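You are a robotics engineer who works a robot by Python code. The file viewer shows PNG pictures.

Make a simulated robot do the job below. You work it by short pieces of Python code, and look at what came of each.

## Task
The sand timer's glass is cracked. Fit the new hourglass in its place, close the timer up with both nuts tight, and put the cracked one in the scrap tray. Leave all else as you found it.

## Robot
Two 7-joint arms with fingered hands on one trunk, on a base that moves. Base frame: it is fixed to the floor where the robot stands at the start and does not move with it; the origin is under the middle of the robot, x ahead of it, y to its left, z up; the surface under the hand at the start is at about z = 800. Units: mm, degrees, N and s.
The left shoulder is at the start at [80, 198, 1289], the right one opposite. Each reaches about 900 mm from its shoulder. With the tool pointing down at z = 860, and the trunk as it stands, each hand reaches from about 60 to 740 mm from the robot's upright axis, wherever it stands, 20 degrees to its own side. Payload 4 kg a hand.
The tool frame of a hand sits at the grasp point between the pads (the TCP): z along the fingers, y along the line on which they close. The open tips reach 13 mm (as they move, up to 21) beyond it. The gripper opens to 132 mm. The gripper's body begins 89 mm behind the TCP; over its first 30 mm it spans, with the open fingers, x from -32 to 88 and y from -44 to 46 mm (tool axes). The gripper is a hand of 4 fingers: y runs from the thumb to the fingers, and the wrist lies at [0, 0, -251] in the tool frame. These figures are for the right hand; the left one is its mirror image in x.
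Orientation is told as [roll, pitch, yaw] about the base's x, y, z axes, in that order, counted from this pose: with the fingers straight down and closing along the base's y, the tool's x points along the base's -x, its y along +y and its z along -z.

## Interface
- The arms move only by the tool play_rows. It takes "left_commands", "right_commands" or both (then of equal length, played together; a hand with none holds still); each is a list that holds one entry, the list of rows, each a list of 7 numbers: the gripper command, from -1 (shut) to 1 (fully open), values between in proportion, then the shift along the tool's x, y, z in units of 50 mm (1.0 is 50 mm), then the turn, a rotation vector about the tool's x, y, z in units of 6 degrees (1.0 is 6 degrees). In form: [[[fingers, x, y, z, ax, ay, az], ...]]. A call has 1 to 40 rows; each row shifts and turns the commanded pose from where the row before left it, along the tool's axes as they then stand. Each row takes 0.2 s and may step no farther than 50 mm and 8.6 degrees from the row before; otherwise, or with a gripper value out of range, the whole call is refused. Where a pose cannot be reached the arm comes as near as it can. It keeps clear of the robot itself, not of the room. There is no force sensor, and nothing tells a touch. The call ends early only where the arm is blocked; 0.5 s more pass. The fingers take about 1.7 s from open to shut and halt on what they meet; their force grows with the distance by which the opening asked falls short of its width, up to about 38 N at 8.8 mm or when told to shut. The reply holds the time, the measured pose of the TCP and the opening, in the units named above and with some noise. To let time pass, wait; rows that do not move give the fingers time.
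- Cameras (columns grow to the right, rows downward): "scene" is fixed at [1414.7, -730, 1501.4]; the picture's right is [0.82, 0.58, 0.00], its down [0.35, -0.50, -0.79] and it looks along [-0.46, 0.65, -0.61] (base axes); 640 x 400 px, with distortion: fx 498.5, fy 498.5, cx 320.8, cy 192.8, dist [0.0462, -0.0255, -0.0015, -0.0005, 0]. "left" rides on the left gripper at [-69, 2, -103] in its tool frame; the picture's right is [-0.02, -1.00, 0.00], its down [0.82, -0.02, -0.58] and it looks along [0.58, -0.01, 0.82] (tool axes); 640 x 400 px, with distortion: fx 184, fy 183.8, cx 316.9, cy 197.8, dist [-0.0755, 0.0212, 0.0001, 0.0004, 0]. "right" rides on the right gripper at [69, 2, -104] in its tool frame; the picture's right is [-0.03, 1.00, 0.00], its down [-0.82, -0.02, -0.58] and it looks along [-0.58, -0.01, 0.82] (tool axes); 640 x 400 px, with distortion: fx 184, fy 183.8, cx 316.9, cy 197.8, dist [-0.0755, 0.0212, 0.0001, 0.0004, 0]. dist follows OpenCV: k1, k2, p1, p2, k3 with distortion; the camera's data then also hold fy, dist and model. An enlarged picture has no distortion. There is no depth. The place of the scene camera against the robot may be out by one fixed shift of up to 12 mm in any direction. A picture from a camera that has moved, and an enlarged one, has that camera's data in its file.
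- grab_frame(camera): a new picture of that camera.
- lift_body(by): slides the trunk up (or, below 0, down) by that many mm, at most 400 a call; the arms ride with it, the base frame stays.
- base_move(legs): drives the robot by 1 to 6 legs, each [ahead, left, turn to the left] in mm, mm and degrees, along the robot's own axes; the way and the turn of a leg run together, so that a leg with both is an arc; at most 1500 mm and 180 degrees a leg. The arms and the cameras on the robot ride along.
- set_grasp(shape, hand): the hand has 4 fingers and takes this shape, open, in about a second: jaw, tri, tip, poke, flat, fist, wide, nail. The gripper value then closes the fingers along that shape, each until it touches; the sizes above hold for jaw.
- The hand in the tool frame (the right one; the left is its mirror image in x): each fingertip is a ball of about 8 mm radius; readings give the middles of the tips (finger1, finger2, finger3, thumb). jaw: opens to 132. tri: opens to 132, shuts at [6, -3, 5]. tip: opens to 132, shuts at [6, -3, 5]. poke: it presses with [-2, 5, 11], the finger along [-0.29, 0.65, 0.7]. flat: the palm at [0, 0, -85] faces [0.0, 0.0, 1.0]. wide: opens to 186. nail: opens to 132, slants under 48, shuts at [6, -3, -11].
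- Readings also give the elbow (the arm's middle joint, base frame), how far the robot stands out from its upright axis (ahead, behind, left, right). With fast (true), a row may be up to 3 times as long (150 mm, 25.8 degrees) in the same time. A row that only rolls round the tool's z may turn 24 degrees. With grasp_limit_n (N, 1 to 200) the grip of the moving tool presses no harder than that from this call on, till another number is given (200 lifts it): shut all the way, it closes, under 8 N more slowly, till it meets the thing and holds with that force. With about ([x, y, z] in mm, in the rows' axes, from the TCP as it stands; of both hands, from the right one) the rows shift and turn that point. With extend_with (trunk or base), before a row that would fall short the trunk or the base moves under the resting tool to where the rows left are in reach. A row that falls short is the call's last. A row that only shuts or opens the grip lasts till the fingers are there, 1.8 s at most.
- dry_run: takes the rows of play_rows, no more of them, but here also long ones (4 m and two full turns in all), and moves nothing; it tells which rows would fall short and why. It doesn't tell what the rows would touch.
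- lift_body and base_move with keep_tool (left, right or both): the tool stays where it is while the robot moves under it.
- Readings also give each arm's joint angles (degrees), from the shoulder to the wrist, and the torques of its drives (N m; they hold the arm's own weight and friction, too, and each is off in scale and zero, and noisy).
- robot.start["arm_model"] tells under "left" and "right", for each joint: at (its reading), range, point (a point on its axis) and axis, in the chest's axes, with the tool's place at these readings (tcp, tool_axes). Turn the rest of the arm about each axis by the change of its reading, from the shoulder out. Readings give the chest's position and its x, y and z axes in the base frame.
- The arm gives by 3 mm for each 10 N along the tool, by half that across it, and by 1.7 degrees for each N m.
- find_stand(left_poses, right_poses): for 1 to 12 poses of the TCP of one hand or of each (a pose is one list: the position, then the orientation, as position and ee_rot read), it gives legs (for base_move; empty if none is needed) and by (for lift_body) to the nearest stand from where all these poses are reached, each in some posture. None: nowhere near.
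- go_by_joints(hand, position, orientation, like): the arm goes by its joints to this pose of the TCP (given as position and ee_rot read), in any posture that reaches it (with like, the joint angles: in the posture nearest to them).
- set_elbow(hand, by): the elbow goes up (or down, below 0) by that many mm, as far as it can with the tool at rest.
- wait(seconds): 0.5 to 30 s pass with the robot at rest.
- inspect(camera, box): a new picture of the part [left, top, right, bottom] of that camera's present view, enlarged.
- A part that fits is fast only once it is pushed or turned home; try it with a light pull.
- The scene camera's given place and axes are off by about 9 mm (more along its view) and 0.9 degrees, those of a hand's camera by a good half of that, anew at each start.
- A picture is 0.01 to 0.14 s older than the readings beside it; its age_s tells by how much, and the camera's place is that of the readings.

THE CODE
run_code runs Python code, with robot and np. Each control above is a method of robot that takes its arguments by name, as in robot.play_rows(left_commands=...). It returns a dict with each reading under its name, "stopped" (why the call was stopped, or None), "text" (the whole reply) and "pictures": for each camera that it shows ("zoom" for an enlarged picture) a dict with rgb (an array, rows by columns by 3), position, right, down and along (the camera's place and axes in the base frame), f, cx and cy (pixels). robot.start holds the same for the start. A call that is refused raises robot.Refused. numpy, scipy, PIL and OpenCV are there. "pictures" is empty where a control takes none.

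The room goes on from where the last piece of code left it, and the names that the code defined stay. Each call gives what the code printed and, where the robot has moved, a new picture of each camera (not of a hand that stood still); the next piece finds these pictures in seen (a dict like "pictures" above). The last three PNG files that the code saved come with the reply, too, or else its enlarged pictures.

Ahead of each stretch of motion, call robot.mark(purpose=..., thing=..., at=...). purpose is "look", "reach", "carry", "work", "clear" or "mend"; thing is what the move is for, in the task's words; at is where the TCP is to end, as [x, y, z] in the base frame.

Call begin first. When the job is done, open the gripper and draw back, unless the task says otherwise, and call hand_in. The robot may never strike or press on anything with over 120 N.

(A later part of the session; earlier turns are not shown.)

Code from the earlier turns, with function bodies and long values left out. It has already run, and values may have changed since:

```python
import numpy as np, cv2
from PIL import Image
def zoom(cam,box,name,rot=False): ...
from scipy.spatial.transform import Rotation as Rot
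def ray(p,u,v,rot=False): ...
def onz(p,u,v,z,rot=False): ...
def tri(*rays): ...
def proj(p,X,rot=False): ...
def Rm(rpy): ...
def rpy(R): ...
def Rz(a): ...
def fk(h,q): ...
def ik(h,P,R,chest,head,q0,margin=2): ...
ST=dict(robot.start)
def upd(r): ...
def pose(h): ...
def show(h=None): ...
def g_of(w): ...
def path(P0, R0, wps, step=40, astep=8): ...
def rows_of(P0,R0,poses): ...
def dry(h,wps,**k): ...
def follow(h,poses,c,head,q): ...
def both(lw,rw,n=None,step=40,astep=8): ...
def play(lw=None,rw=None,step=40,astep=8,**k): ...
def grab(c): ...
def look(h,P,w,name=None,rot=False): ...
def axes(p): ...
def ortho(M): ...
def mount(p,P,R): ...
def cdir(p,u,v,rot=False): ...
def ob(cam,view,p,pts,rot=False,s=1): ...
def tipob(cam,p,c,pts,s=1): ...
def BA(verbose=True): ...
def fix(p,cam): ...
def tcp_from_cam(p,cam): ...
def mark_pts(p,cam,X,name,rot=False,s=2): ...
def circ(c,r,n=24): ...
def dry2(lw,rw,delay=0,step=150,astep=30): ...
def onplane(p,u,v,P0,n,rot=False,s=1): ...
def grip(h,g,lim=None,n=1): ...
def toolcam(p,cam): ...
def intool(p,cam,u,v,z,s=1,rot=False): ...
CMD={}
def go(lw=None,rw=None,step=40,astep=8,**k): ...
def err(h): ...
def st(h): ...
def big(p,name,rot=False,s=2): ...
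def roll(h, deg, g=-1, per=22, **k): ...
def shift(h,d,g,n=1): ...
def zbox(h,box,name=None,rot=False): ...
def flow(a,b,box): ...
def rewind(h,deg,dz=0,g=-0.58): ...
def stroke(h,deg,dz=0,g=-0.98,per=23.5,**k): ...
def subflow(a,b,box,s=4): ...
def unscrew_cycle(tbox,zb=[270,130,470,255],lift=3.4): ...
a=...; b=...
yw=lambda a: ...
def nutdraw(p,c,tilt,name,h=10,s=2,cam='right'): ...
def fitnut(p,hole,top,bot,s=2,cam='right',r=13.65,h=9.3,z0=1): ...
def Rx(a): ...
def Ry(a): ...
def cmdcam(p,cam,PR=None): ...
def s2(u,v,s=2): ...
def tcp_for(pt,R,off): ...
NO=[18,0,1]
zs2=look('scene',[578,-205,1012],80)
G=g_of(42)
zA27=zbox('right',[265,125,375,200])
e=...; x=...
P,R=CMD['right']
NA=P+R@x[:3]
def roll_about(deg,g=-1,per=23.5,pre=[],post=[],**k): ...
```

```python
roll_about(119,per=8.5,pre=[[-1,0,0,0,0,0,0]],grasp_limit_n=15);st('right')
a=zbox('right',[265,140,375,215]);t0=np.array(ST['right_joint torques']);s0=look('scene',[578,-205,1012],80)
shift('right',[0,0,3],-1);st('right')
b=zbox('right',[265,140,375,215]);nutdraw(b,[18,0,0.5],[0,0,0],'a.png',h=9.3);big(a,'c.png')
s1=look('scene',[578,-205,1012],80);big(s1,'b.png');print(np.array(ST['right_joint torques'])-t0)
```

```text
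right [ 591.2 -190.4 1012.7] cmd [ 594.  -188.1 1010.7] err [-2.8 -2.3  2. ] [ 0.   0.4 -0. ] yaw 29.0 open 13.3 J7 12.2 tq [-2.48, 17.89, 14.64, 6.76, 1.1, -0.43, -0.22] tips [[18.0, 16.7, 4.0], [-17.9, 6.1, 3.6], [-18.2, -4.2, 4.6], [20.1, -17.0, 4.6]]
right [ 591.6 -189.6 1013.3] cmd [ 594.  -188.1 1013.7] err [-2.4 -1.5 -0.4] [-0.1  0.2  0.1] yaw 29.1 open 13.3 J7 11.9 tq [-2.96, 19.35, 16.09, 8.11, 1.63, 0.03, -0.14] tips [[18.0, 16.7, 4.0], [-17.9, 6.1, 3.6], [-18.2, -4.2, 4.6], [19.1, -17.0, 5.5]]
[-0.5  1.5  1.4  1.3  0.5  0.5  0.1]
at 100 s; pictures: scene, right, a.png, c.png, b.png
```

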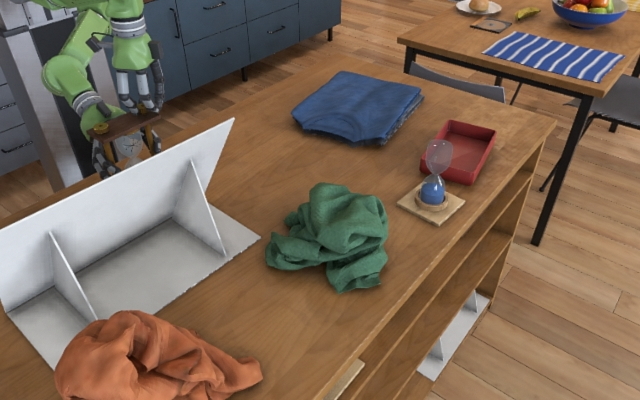

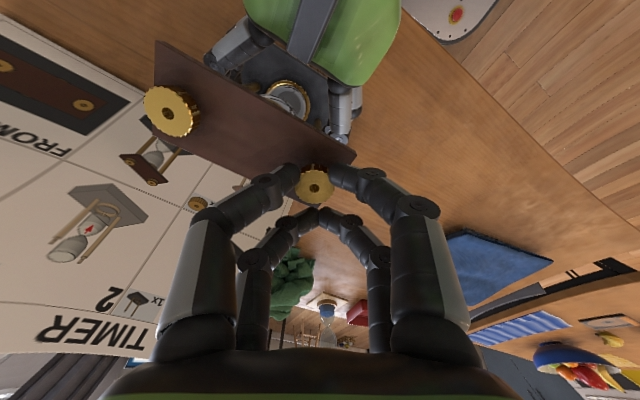

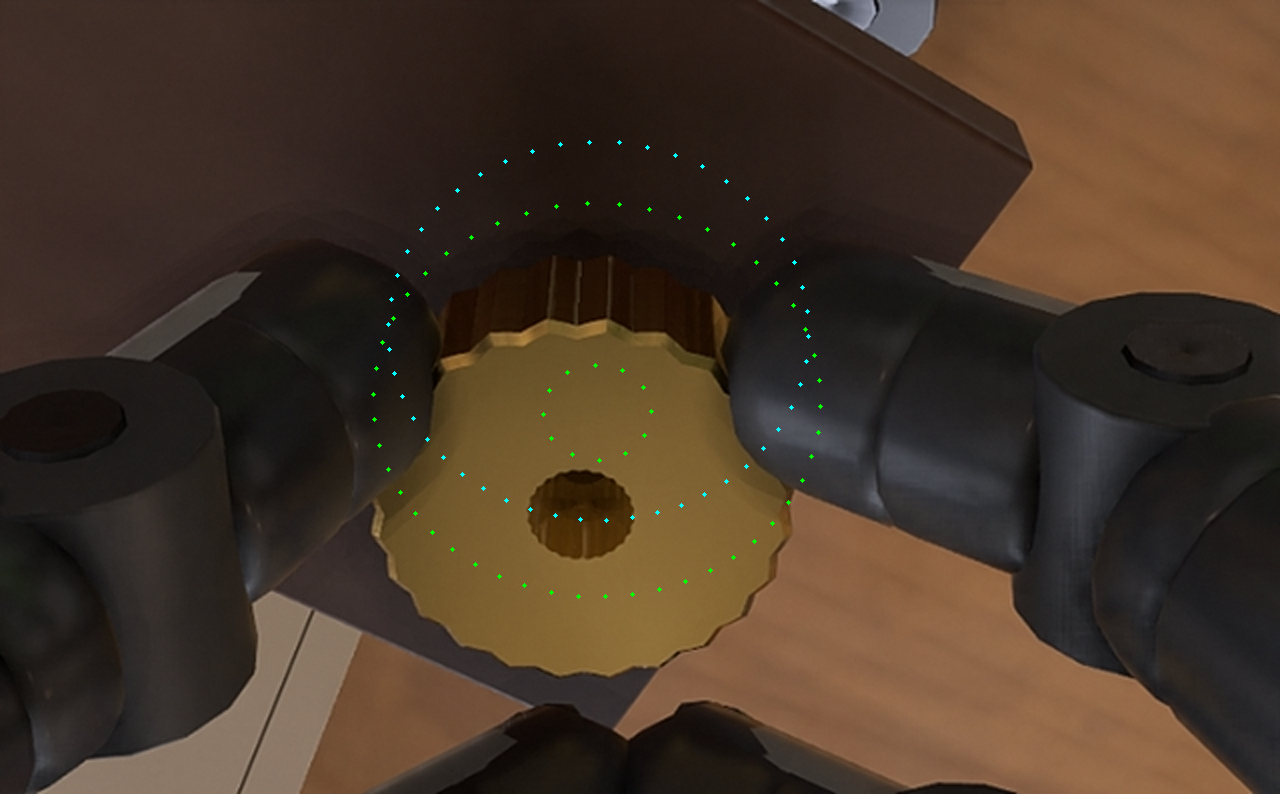

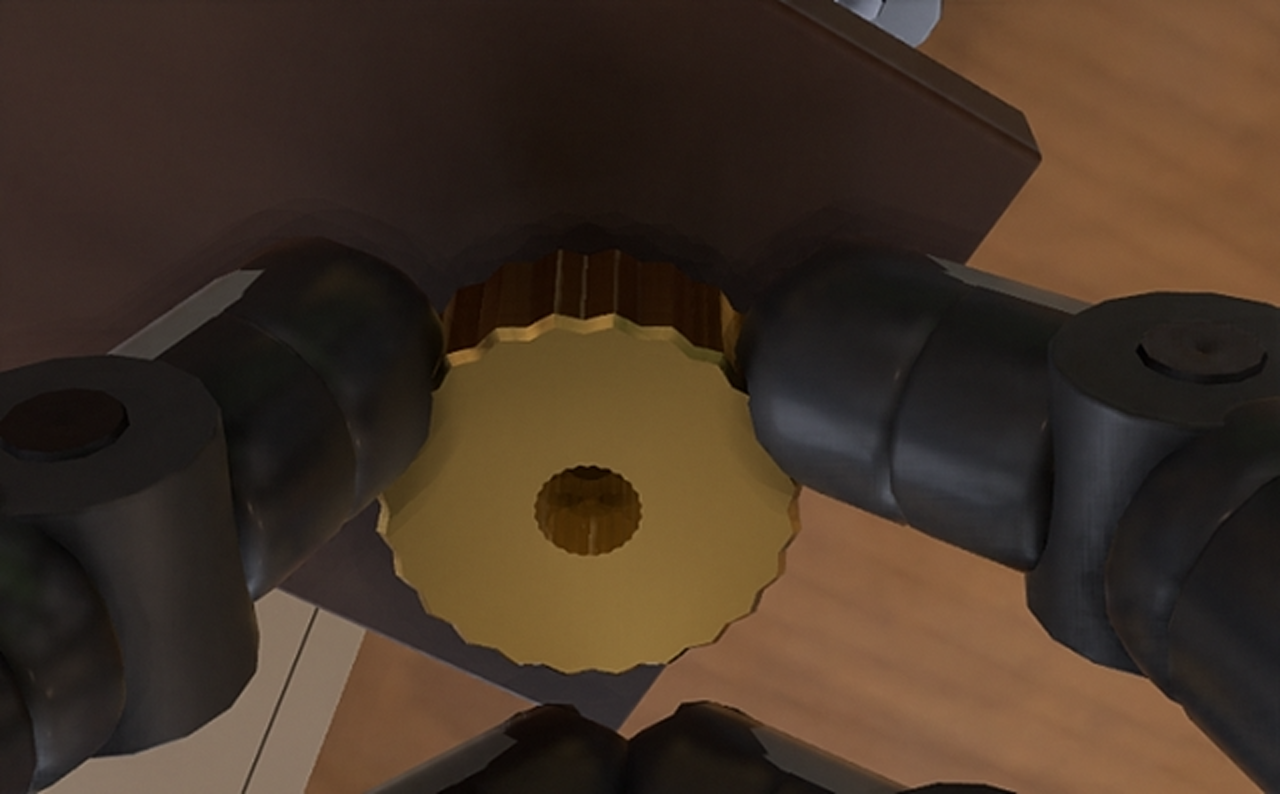

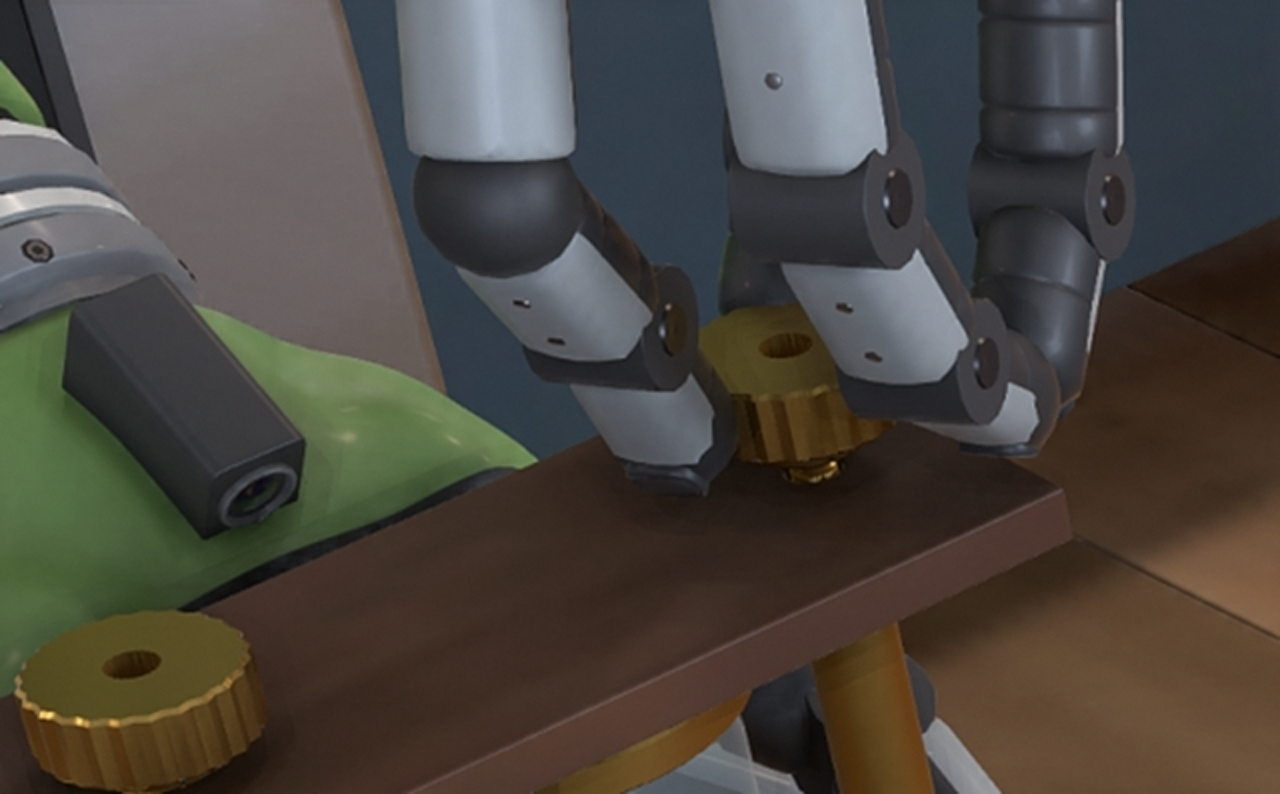

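```python
robot.mark(purpose='mend',thing='left nut: gentle four-tip grip',at=[578.2,-196.6,1010.5])
grip('right',g_of(36));st('right')
P,R=CMD['right']
go(rw=[([578.2,-196.6,1010.5],yw(20),g_of(30),2)]);st('right');st('left')
zA28=zbox('right',[265,160,375,235]);nutdraw(zA28,[0,0,0],[0,0,0],'a.png',h=9.3)
s1=look('scene',[578,-205,1012],80);big(s1,'b.png')
```

```text
right [ 593.4 -188.4 1015.4] cmd [ 594.  -188.1 1013.7] err [-0.6 -0.3  1.7] [0.1 0.2 0.1] yaw 29.1 open 37.6 J7 12.1 tq [0.49, 15.98, 12.77, 5.21, 0.07, 0.03, -0.09] tips [[18.3, 26.2, 5.1], [-18.4, 26.2, 4.9], [-18.6, -26.4, 5.4], [18.9, -27.0, 5.4]]
right [ 575.8 -195.6 1011.7] cmd [ 578.2 -196.6 1010.5] err [-2.4  1.   1.2] [0.4 0.1 0. ] yaw 20.0 open 28.7 J7 19.3 tq [0.35, 14.95, 13.52, 5.32, 0.18, -0.07, -0.04] tips [[18.4, 19.5, 4.2], [-17.8, 19.9, 4.6], [-17.9, -19.7, 3.7], [17.9, -21.5, 4.5]]
left [ 582.3 -241.3  896.6] cmd [ 583.  -242.8  897. ] err [-0.7  1.5 -0.4] [-0.2 -0.6 -0.1] yaw 177.1 open 89.9 J7 8.4 tq [-0.19, 16.03, 9.95, 7.43, -0.55, -0.45, 0.34] tips [[-17.9, 61.4, 5.6], [18.2, 54.6, 5.0], [17.6, -43.4, 4.2], [-19.0, -55.0, 5.0]]
at 102 s; pictures: scene, right, a.png, b.png
```

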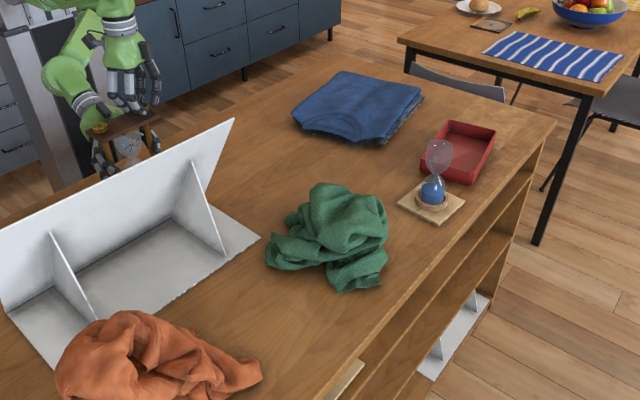

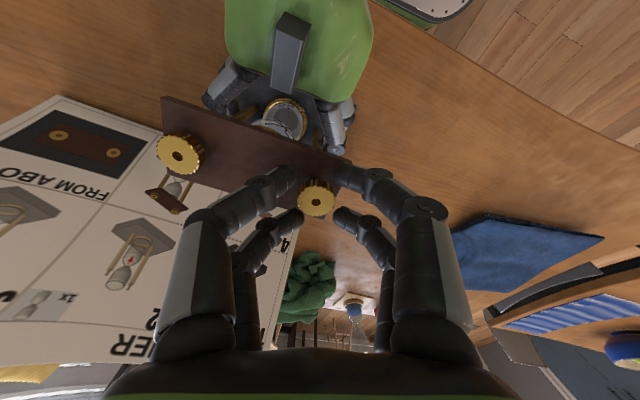

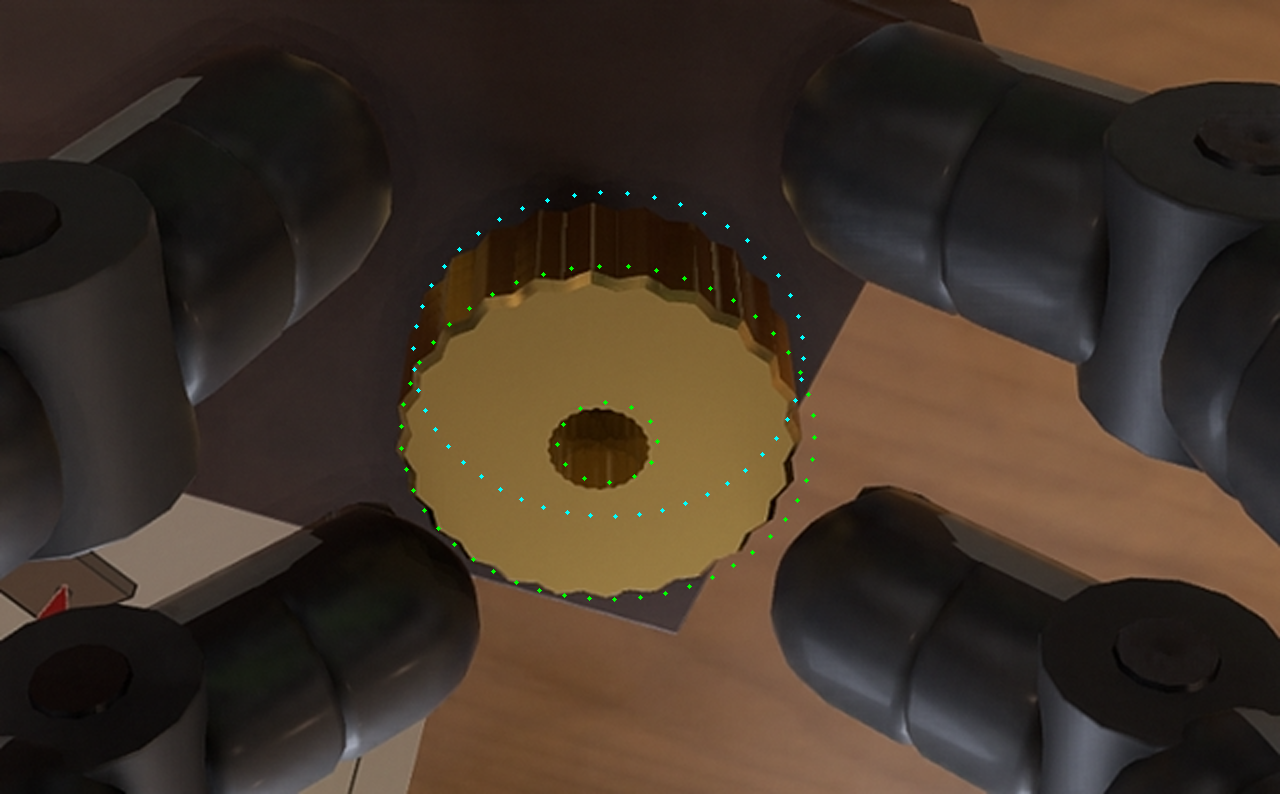

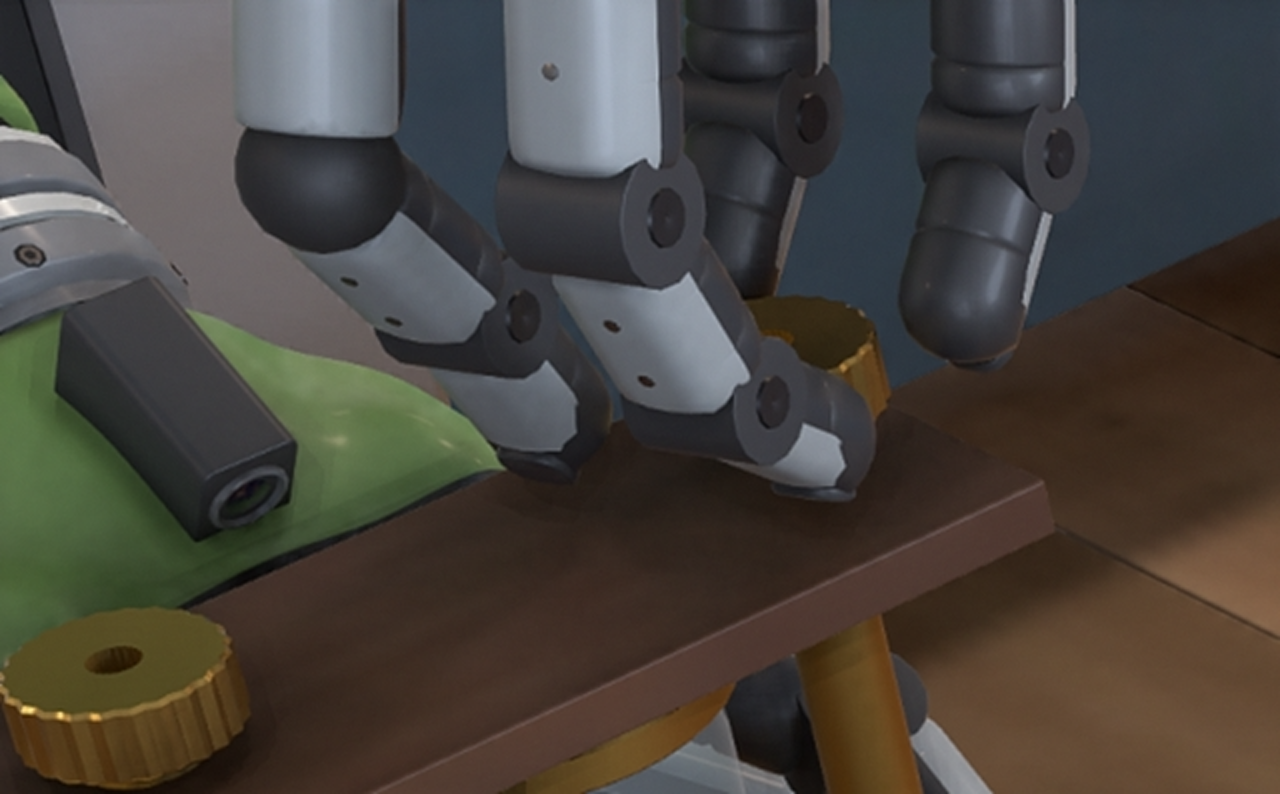

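```python
grip('right',g_of(5),4);st('right')
zA29=zbox('right',[265,160,375,235]);nutdraw(zA29,[0,0,1],[0,0,0],'a.png',h=9.3)
```

```text
right [ 577.7 -195.6 1013.8] cmd [ 578.2 -196.6 1010.5] err [-0.5  1.   3.3] [0.3 0.2 0.1] yaw 20.1 open 5.9 J7 19.3 tq [0.39, 14.69, 12.42, 5.54, 0.14, 0.21, -0.12] tips [[18.1, 7.4, 3.8], [-17.6, 8.9, 3.5], [-18.1, -9.3, 3.7], [18.7, -8.3, 3.5]]
at 104 s; pictures: scene, right, a.png
```

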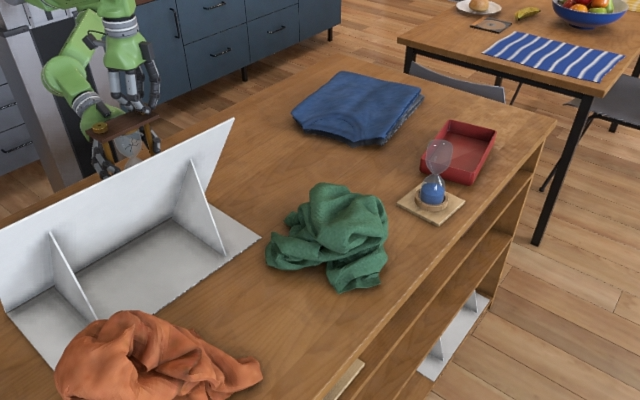

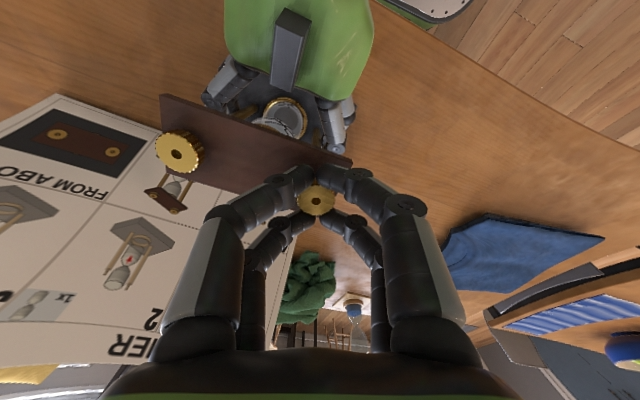

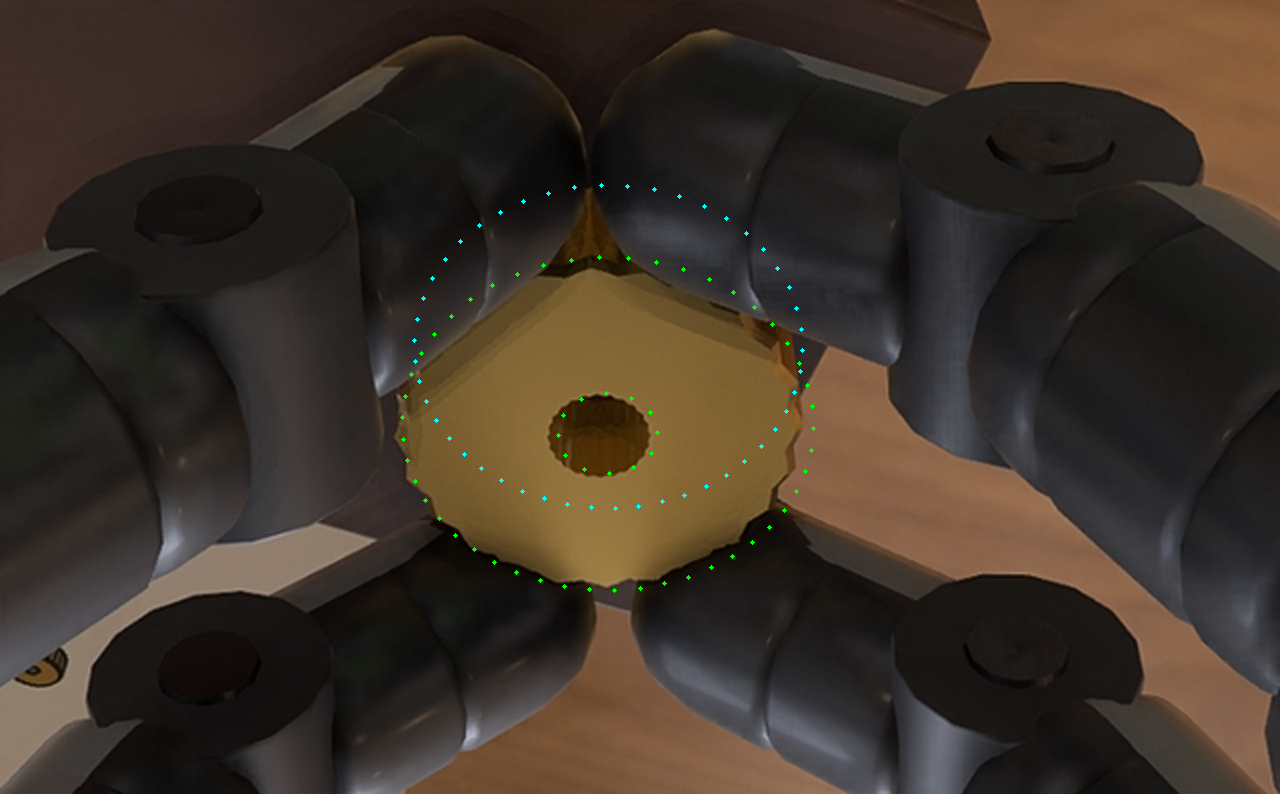

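```python
grip('right',g_of(22))
P,R=CMD['right'];go(rw=[(P+R@[-0.7,-0.5,3.3],R,g_of(22),1)])
grip('right',g_of(5),4);st('right')
a=zbox('right',[265,160,375,235]);nutdraw(a,[0,0,-2],[0,0,0],'a.png',h=9.3)
```

```text
right [ 577.7 -196.1 1009.2] cmd [ 579.  -196.8 1007.2] err [-1.3  0.7  2. ] [0.4 0.3 0.1] yaw 20.1 open 7.2 J7 19.7 tq [0.44, 15.49, 13.34, 5.86, 0.1, -0.11, -0.08] tips [[18.2, 8.8, 3.1], [-18.2, 8.8, 4.6], [-17.7, -7.6, 3.4], [19.3, -9.3, 4.1]]
at 107 s; pictures: scene, right, a.png
```

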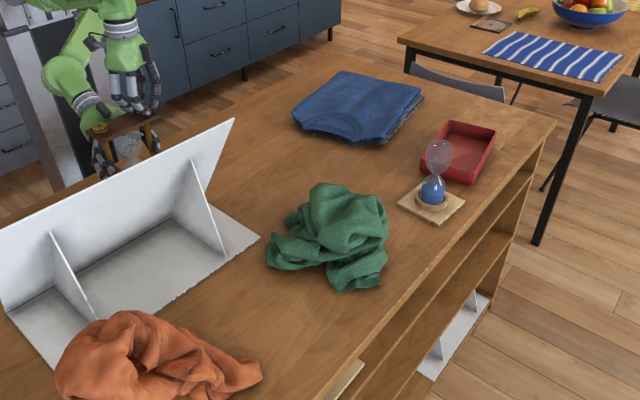

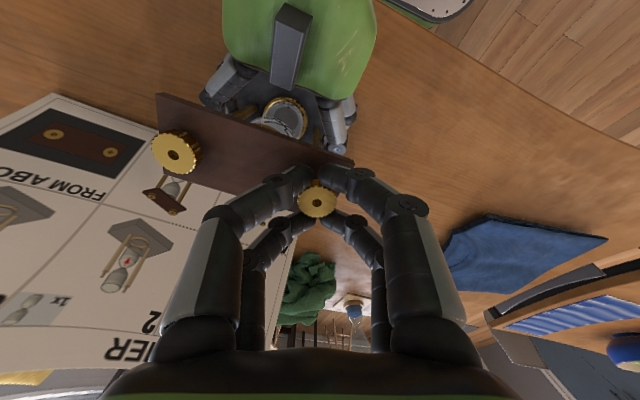

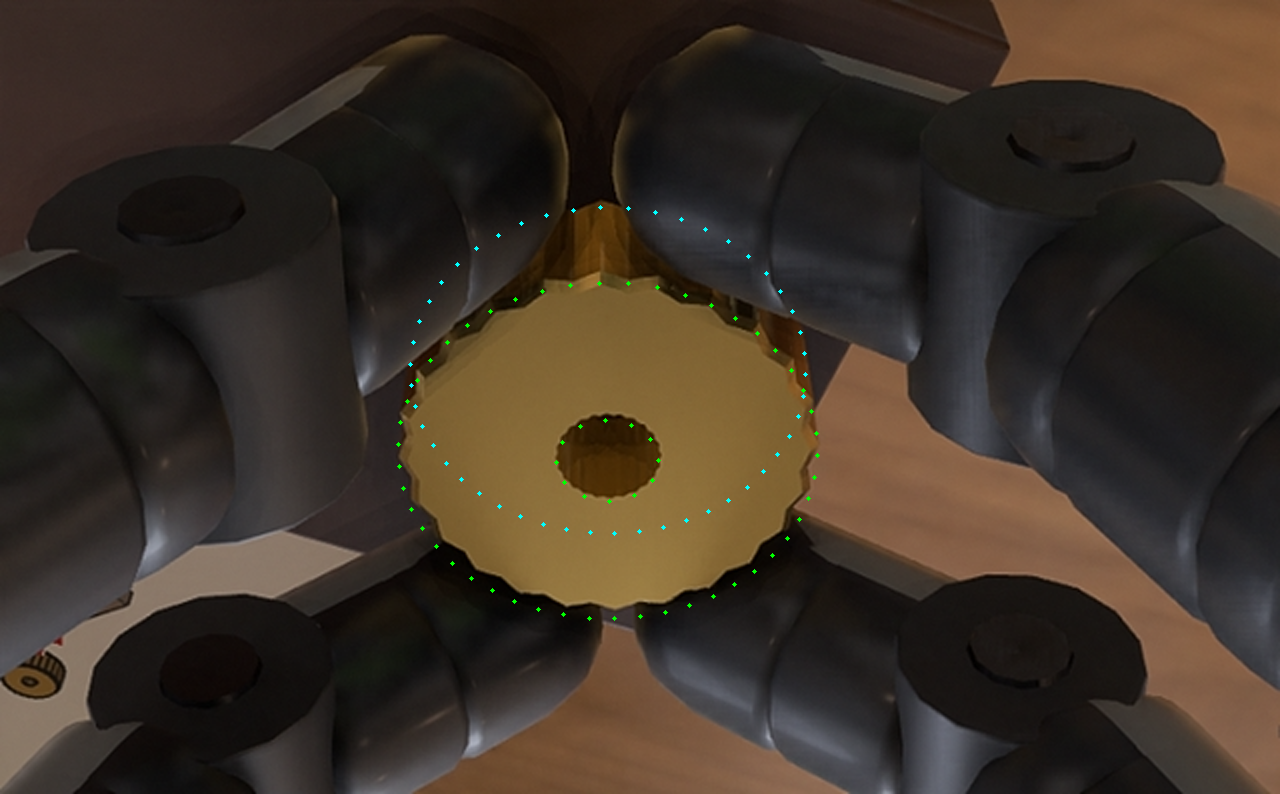

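```python
GN=g_of(5)
robot.mark(purpose='work',thing='unscrew the left nut',at=[578.2,-196.6,1012])
roll('right',160,g=GN,per=23.5);st('right')
a=zbox('right',[265,130,465,255]);t0=np.array(ST['right_joint torques']);s0=look('scene',[578,-205,1012],80)
shift('right',[0,0,3],GN);st('right')
b=zbox('right',[265,130,465,255]);big(b,'a.png');print(np.array(ST['right_joint torques'])-t0,subflow(a,b,(140,200,200,250)),subflow(a,b,(470,160,600,290)))
s1=look('scene',[578,-205,1012],80);big(s1,'b.png')
```

```text
right [ 578.  -196.8 1009.5] cmd [ 579.  -196.8 1007.2] err [-1.   0.   2.3] [-0.   0.1  0.2] yaw -179.8 open 5.3 J7 -135.2 tq [0.63, 15.14, 13.23, 5.08, 0.02, -0.15, -0.03] tips [[18.3, 8.6, 4.5], [-18.2, 8.8, 4.6], [-19.0, -10.3, 5.1], [19.0, -8.9, 4.9]]
right [ 579.4 -196.8 1010.8] cmd [ 579.  -196.8 1010.2] err [0.4 0.  0.6] [ 0.1  0.3 -0. ] yaw -180.0 open 4.2 J7 -135.2 tq [0.85, 15.92, 14.64, 6.49, -0.04, -0.21, -0.07] tips [[17.7, 8.8, 3.9], [-17.9, 8.4, 5.0], [-17.8, -8.3, 5.4], [18.4, -9.6, 5.1]]
[ 0.2  0.8  1.4  1.4 -0.1 -0.1 -0. ] (1.0, -0.25, 0.98) (0.5, 0.0, 0.98)
at 110 s; pictures: scene, right, a.png, b.png
```

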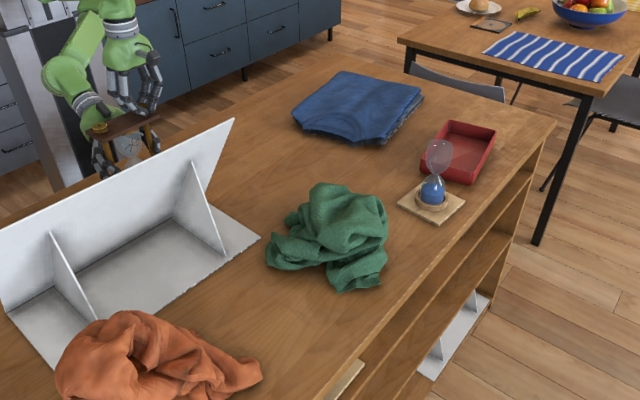

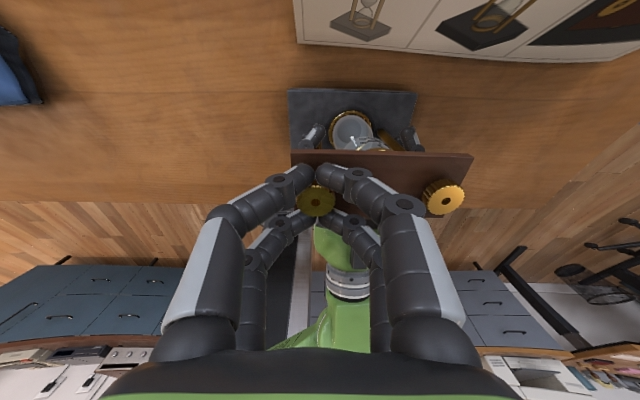

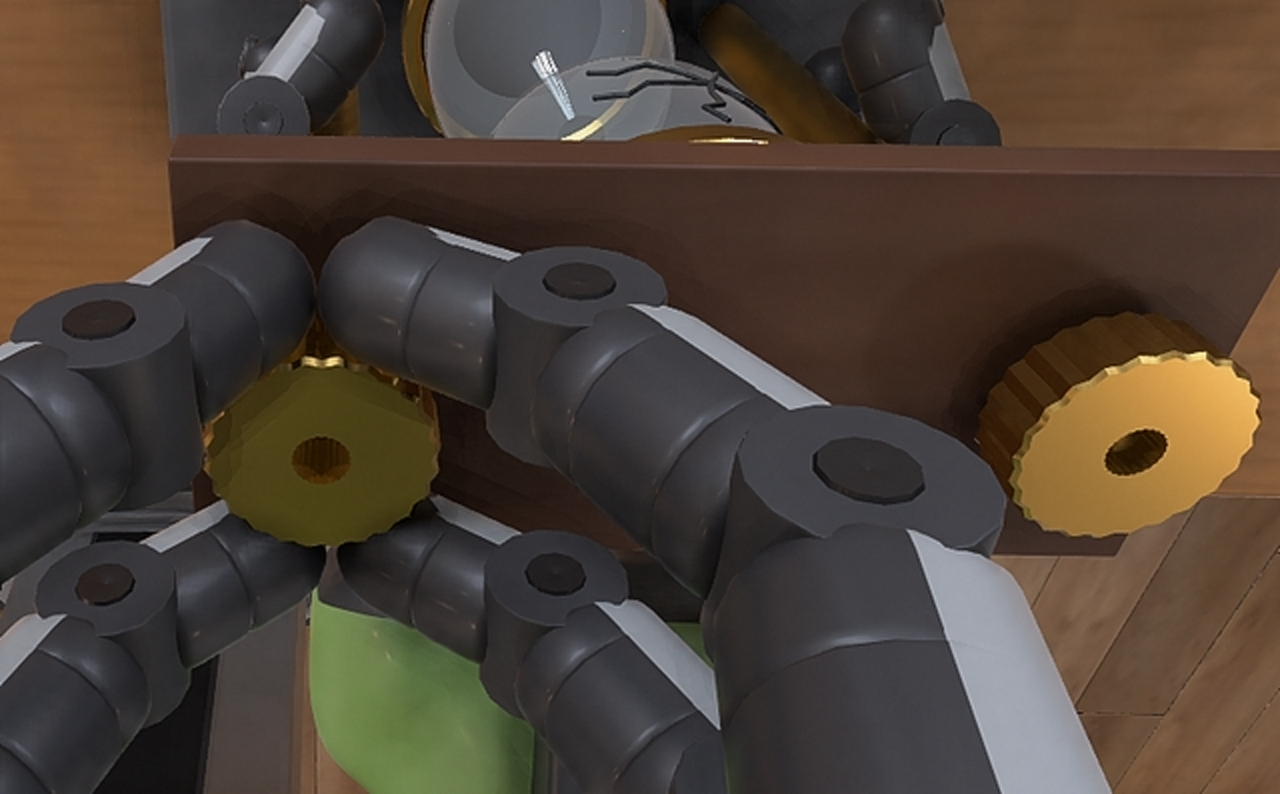

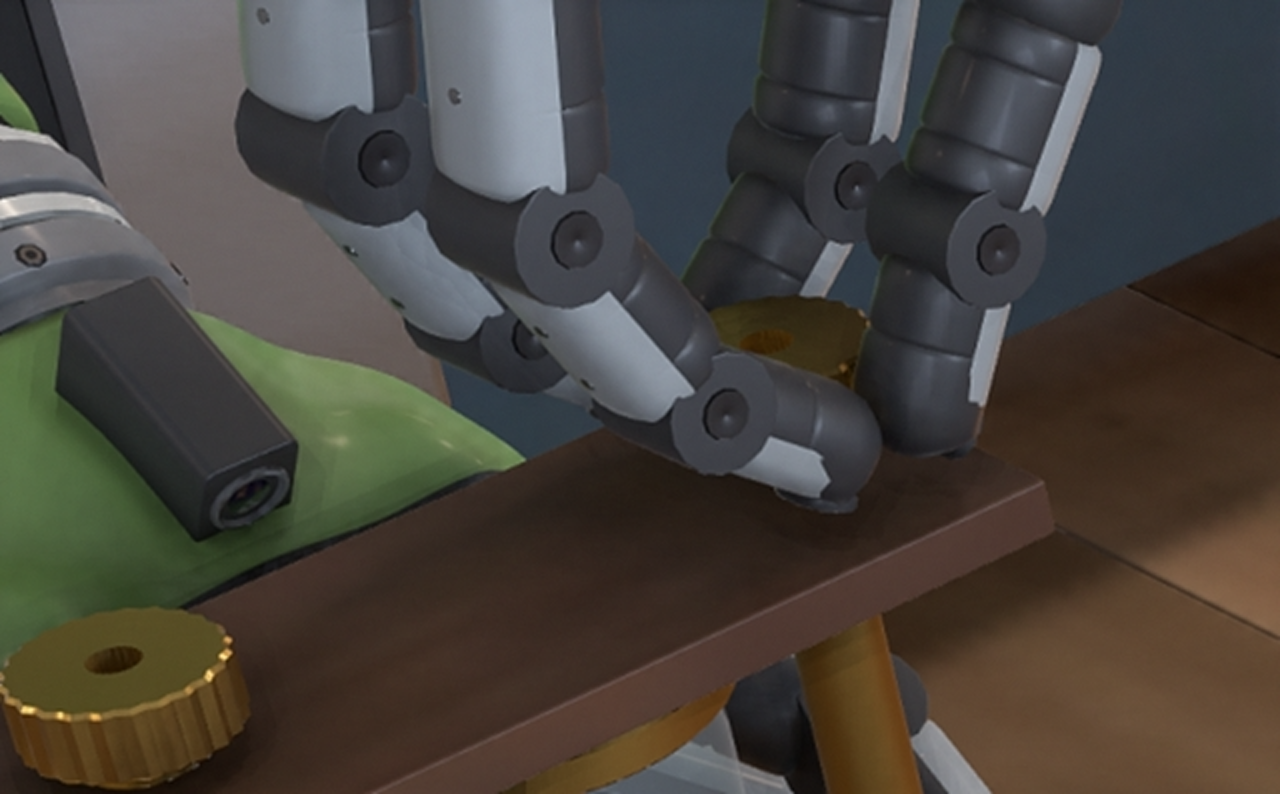

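```python
b2_=zbox('right',[265,160,375,235]);nutdraw(b2_,[0,0,-1],[0,0,0],'a.png',h=9.3)
s2_=zbox('scene',[128,98,158,118]);big(s2_,'b.png')
print(s2_['f'])
```

```text
7653.7
at 110 s; pictures: a.png, b.png
```

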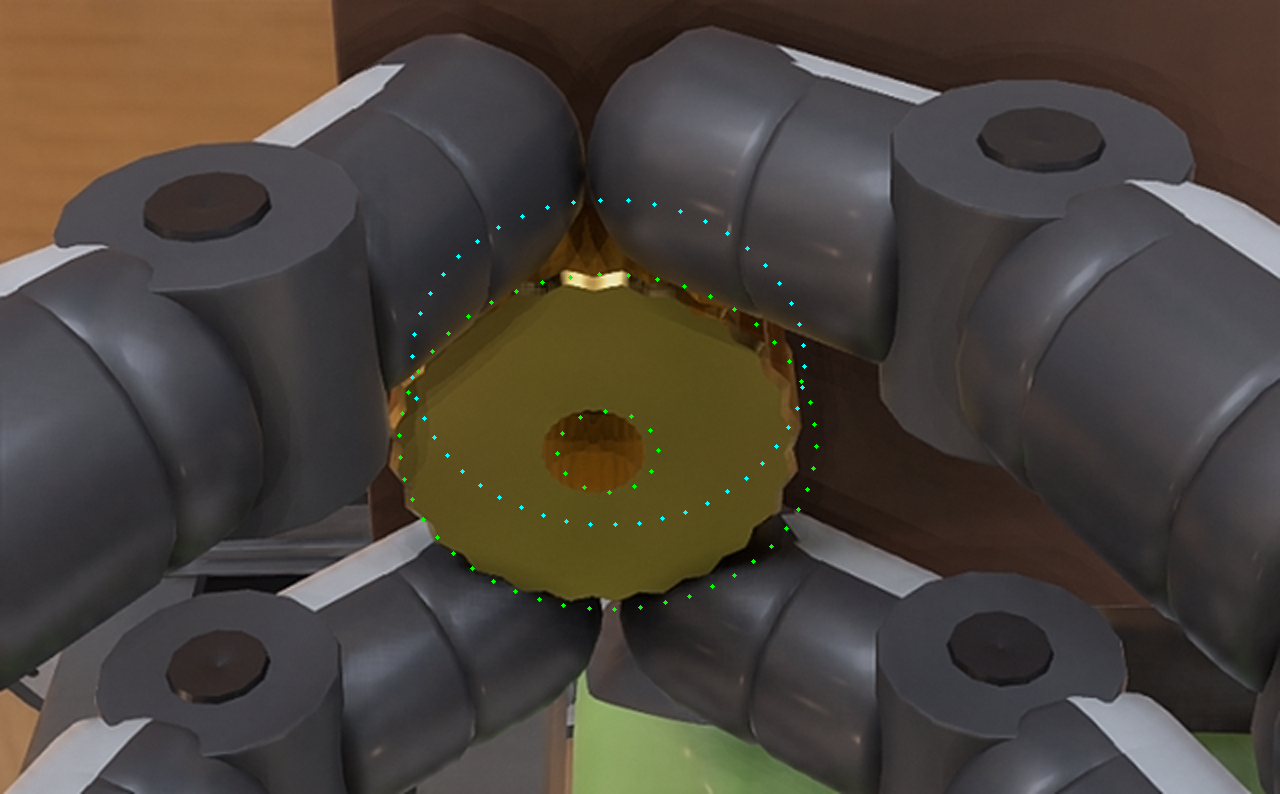

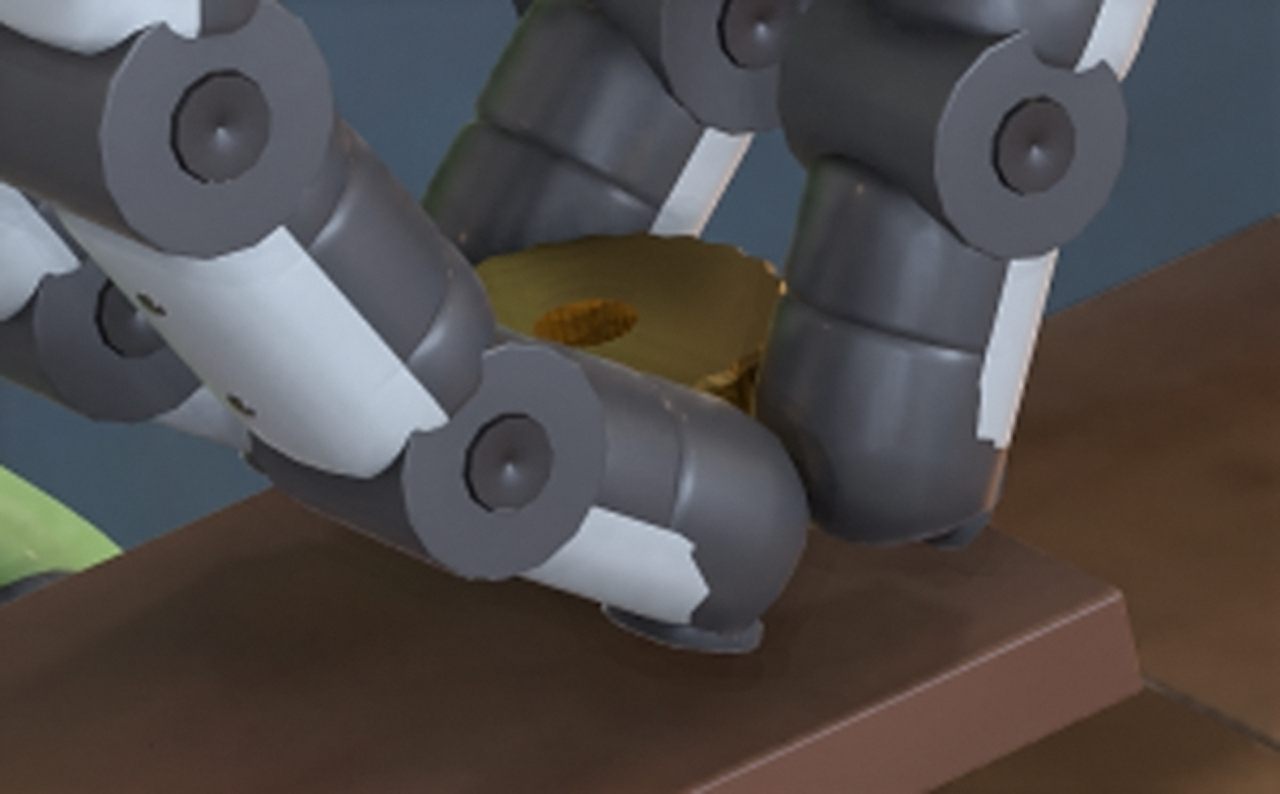

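```python
def side(ps,box,name,s=6):
    x0,y0,x1,y1=box
    Image.fromarray(np.hstack([cv2.resize(p['rgb'][y0:y1,x0:x1],None,fx=s,fy=s,interpolation=cv2.INTER_CUBIC) for p in ps])).save(name)
print(zs2['cx'],zs2['cy'],s1['cx'],s1['cy'],s0['cx'],s0['cy'])
side([zs2,s0,s1],(355,135,450,205),'a.png',5)
```

```text
1801.6 859.2 1801.6 859.2 1801.6 859.2
at 110 s; pictures: a.png
```

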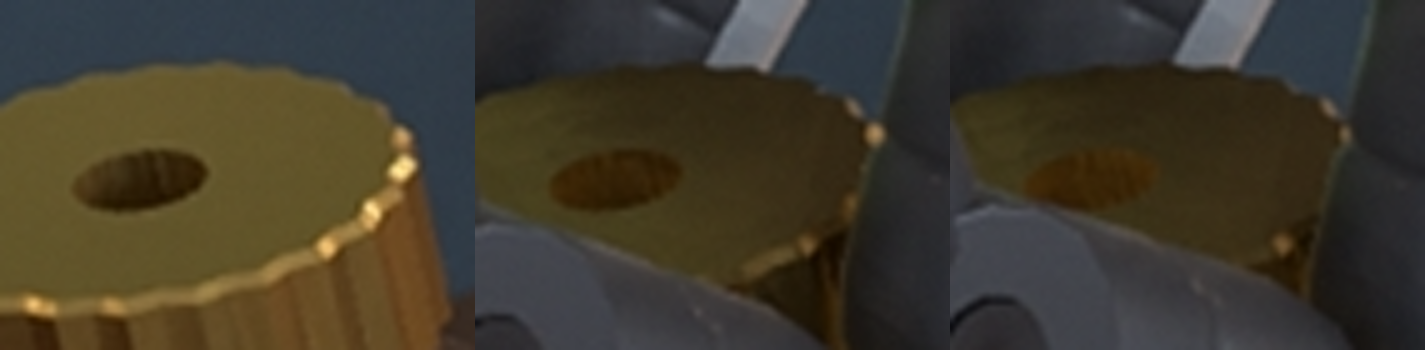

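```python
shift('right',[0,0,-1.5],GN)
grip('right',-1,20);st('right');s3=look('scene',[578,-205,1012],80);h3=zbox('right',[265,160,375,235])
roll('right',22.5,g=-1,per=8);st('right');s4=look('scene',[578,-205,1012],80);h4=zbox('right',[265,160,375,235])
side([s1,s3,s4],(355,125,450,205),'a.png',5);side([h3,h4],(180,100,430,320),'b.png',3)
```

```text
right [ 577.9 -195.7 1009.9] cmd [ 579.  -196.8 1008.7] err [-1.1  1.1  1.2] [ 0.1  0.2 -0.1] yaw 179.9 open 0.8 J7 -135.0 tq [0.75, 17.13, 14.82, 6.75, 0.04, -0.38, -0.13] tips [[17.4, 6.0, 4.2], [-18.5, 4.9, 3.2], [-18.1, -6.1, 4.4], [18.9, -4.3, 3.9]]
right [ 577.5 -199.1 1010.7] cmd [ 579.  -196.8 1008.7] err [-1.5 -2.3  2. ] [-0.1 -0.1 -0.2] yaw -157.7 open 0.1 J7 -155.8 tq [-0.57, 15.9, 13.67, 5.74, 1.01, 0.25, -0.21] tips [[18.4, 5.4, 4.0], [-18.0, -0.1, 1.7], [-18.1, -6.1, 4.4], [18.8, -1.8, 3.2]]
at 112 s; pictures: scene, right, a.png, b.png
```

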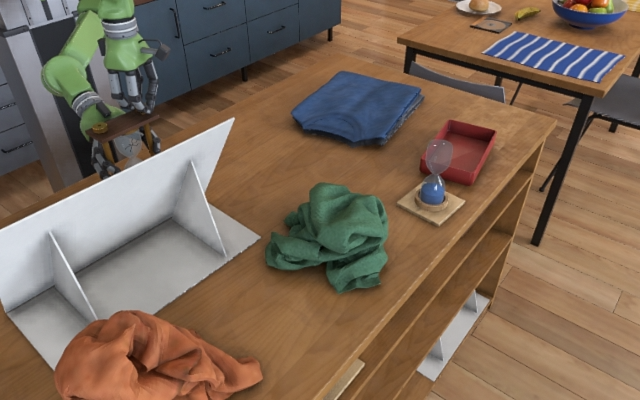

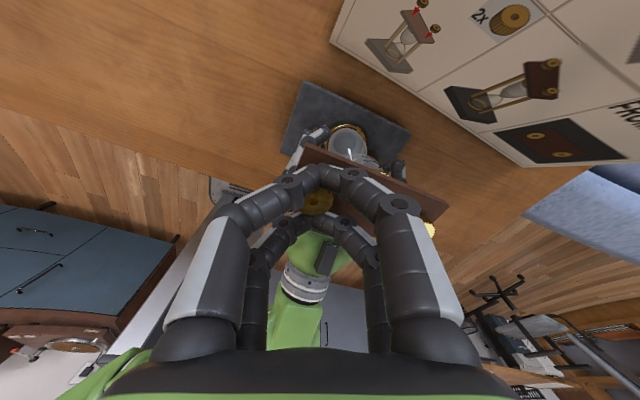

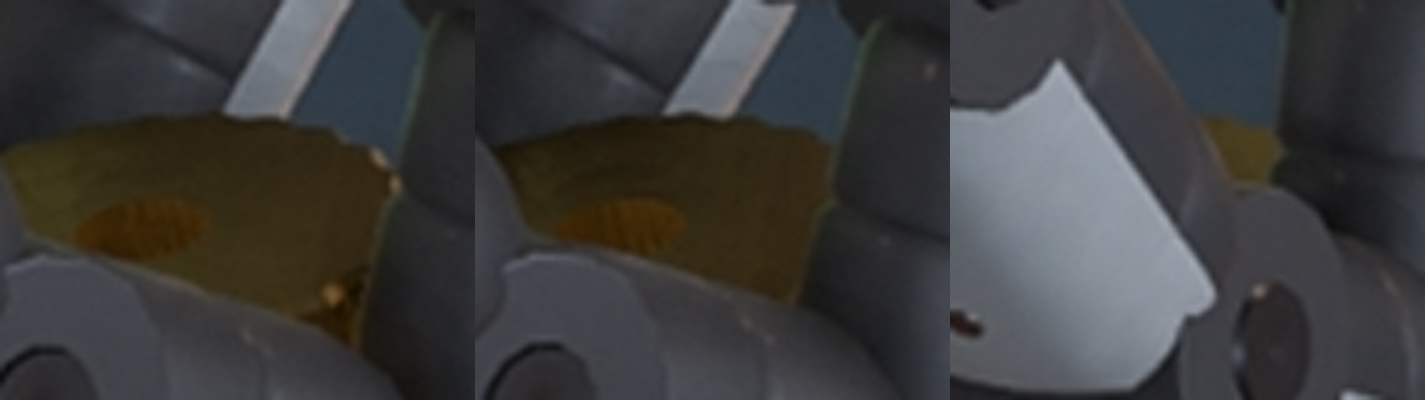

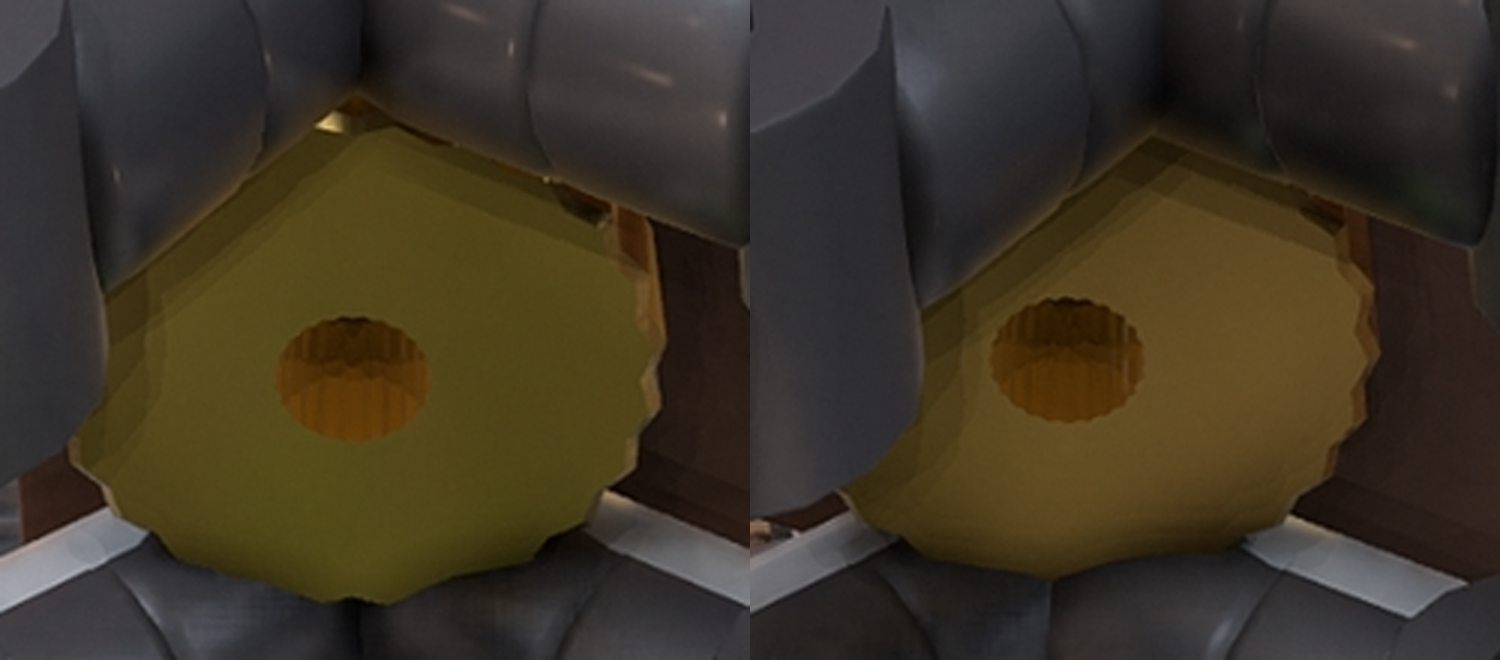

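```python
shift('right',[0,0,-1.5],-1);h5=zbox('right',[265,160,375,235])
roll('right',-52.5,g=-1,per=13.2);st('right');s5=look('scene',[578,-205,1012],80);h6=zbox('right',[265,160,375,235])
side([zs2,s5],(325,125,450,245),'a.png',5);side([h5,h6],(180,100,430,320),'b.png',3)
```

```text
right [ 577.4 -196.9 1010.5] cmd [ 579.  -196.8 1007.2] err [-1.6 -0.1  3.3] [0.2 0.1 0.2] yaw 150.2 open 0.1 J7 -107.7 tq [0.54, 16.24, 13.35, 6.44, 0.42, -0.62, -0.06] tips [[18.4, 5.4, 4.0], [-17.8, 0.3, 1.6], [-17.8, -4.9, 3.9], [19.4, -1.5, 1.7]]
at 114 s; pictures: scene, right, a.png, b.png
```

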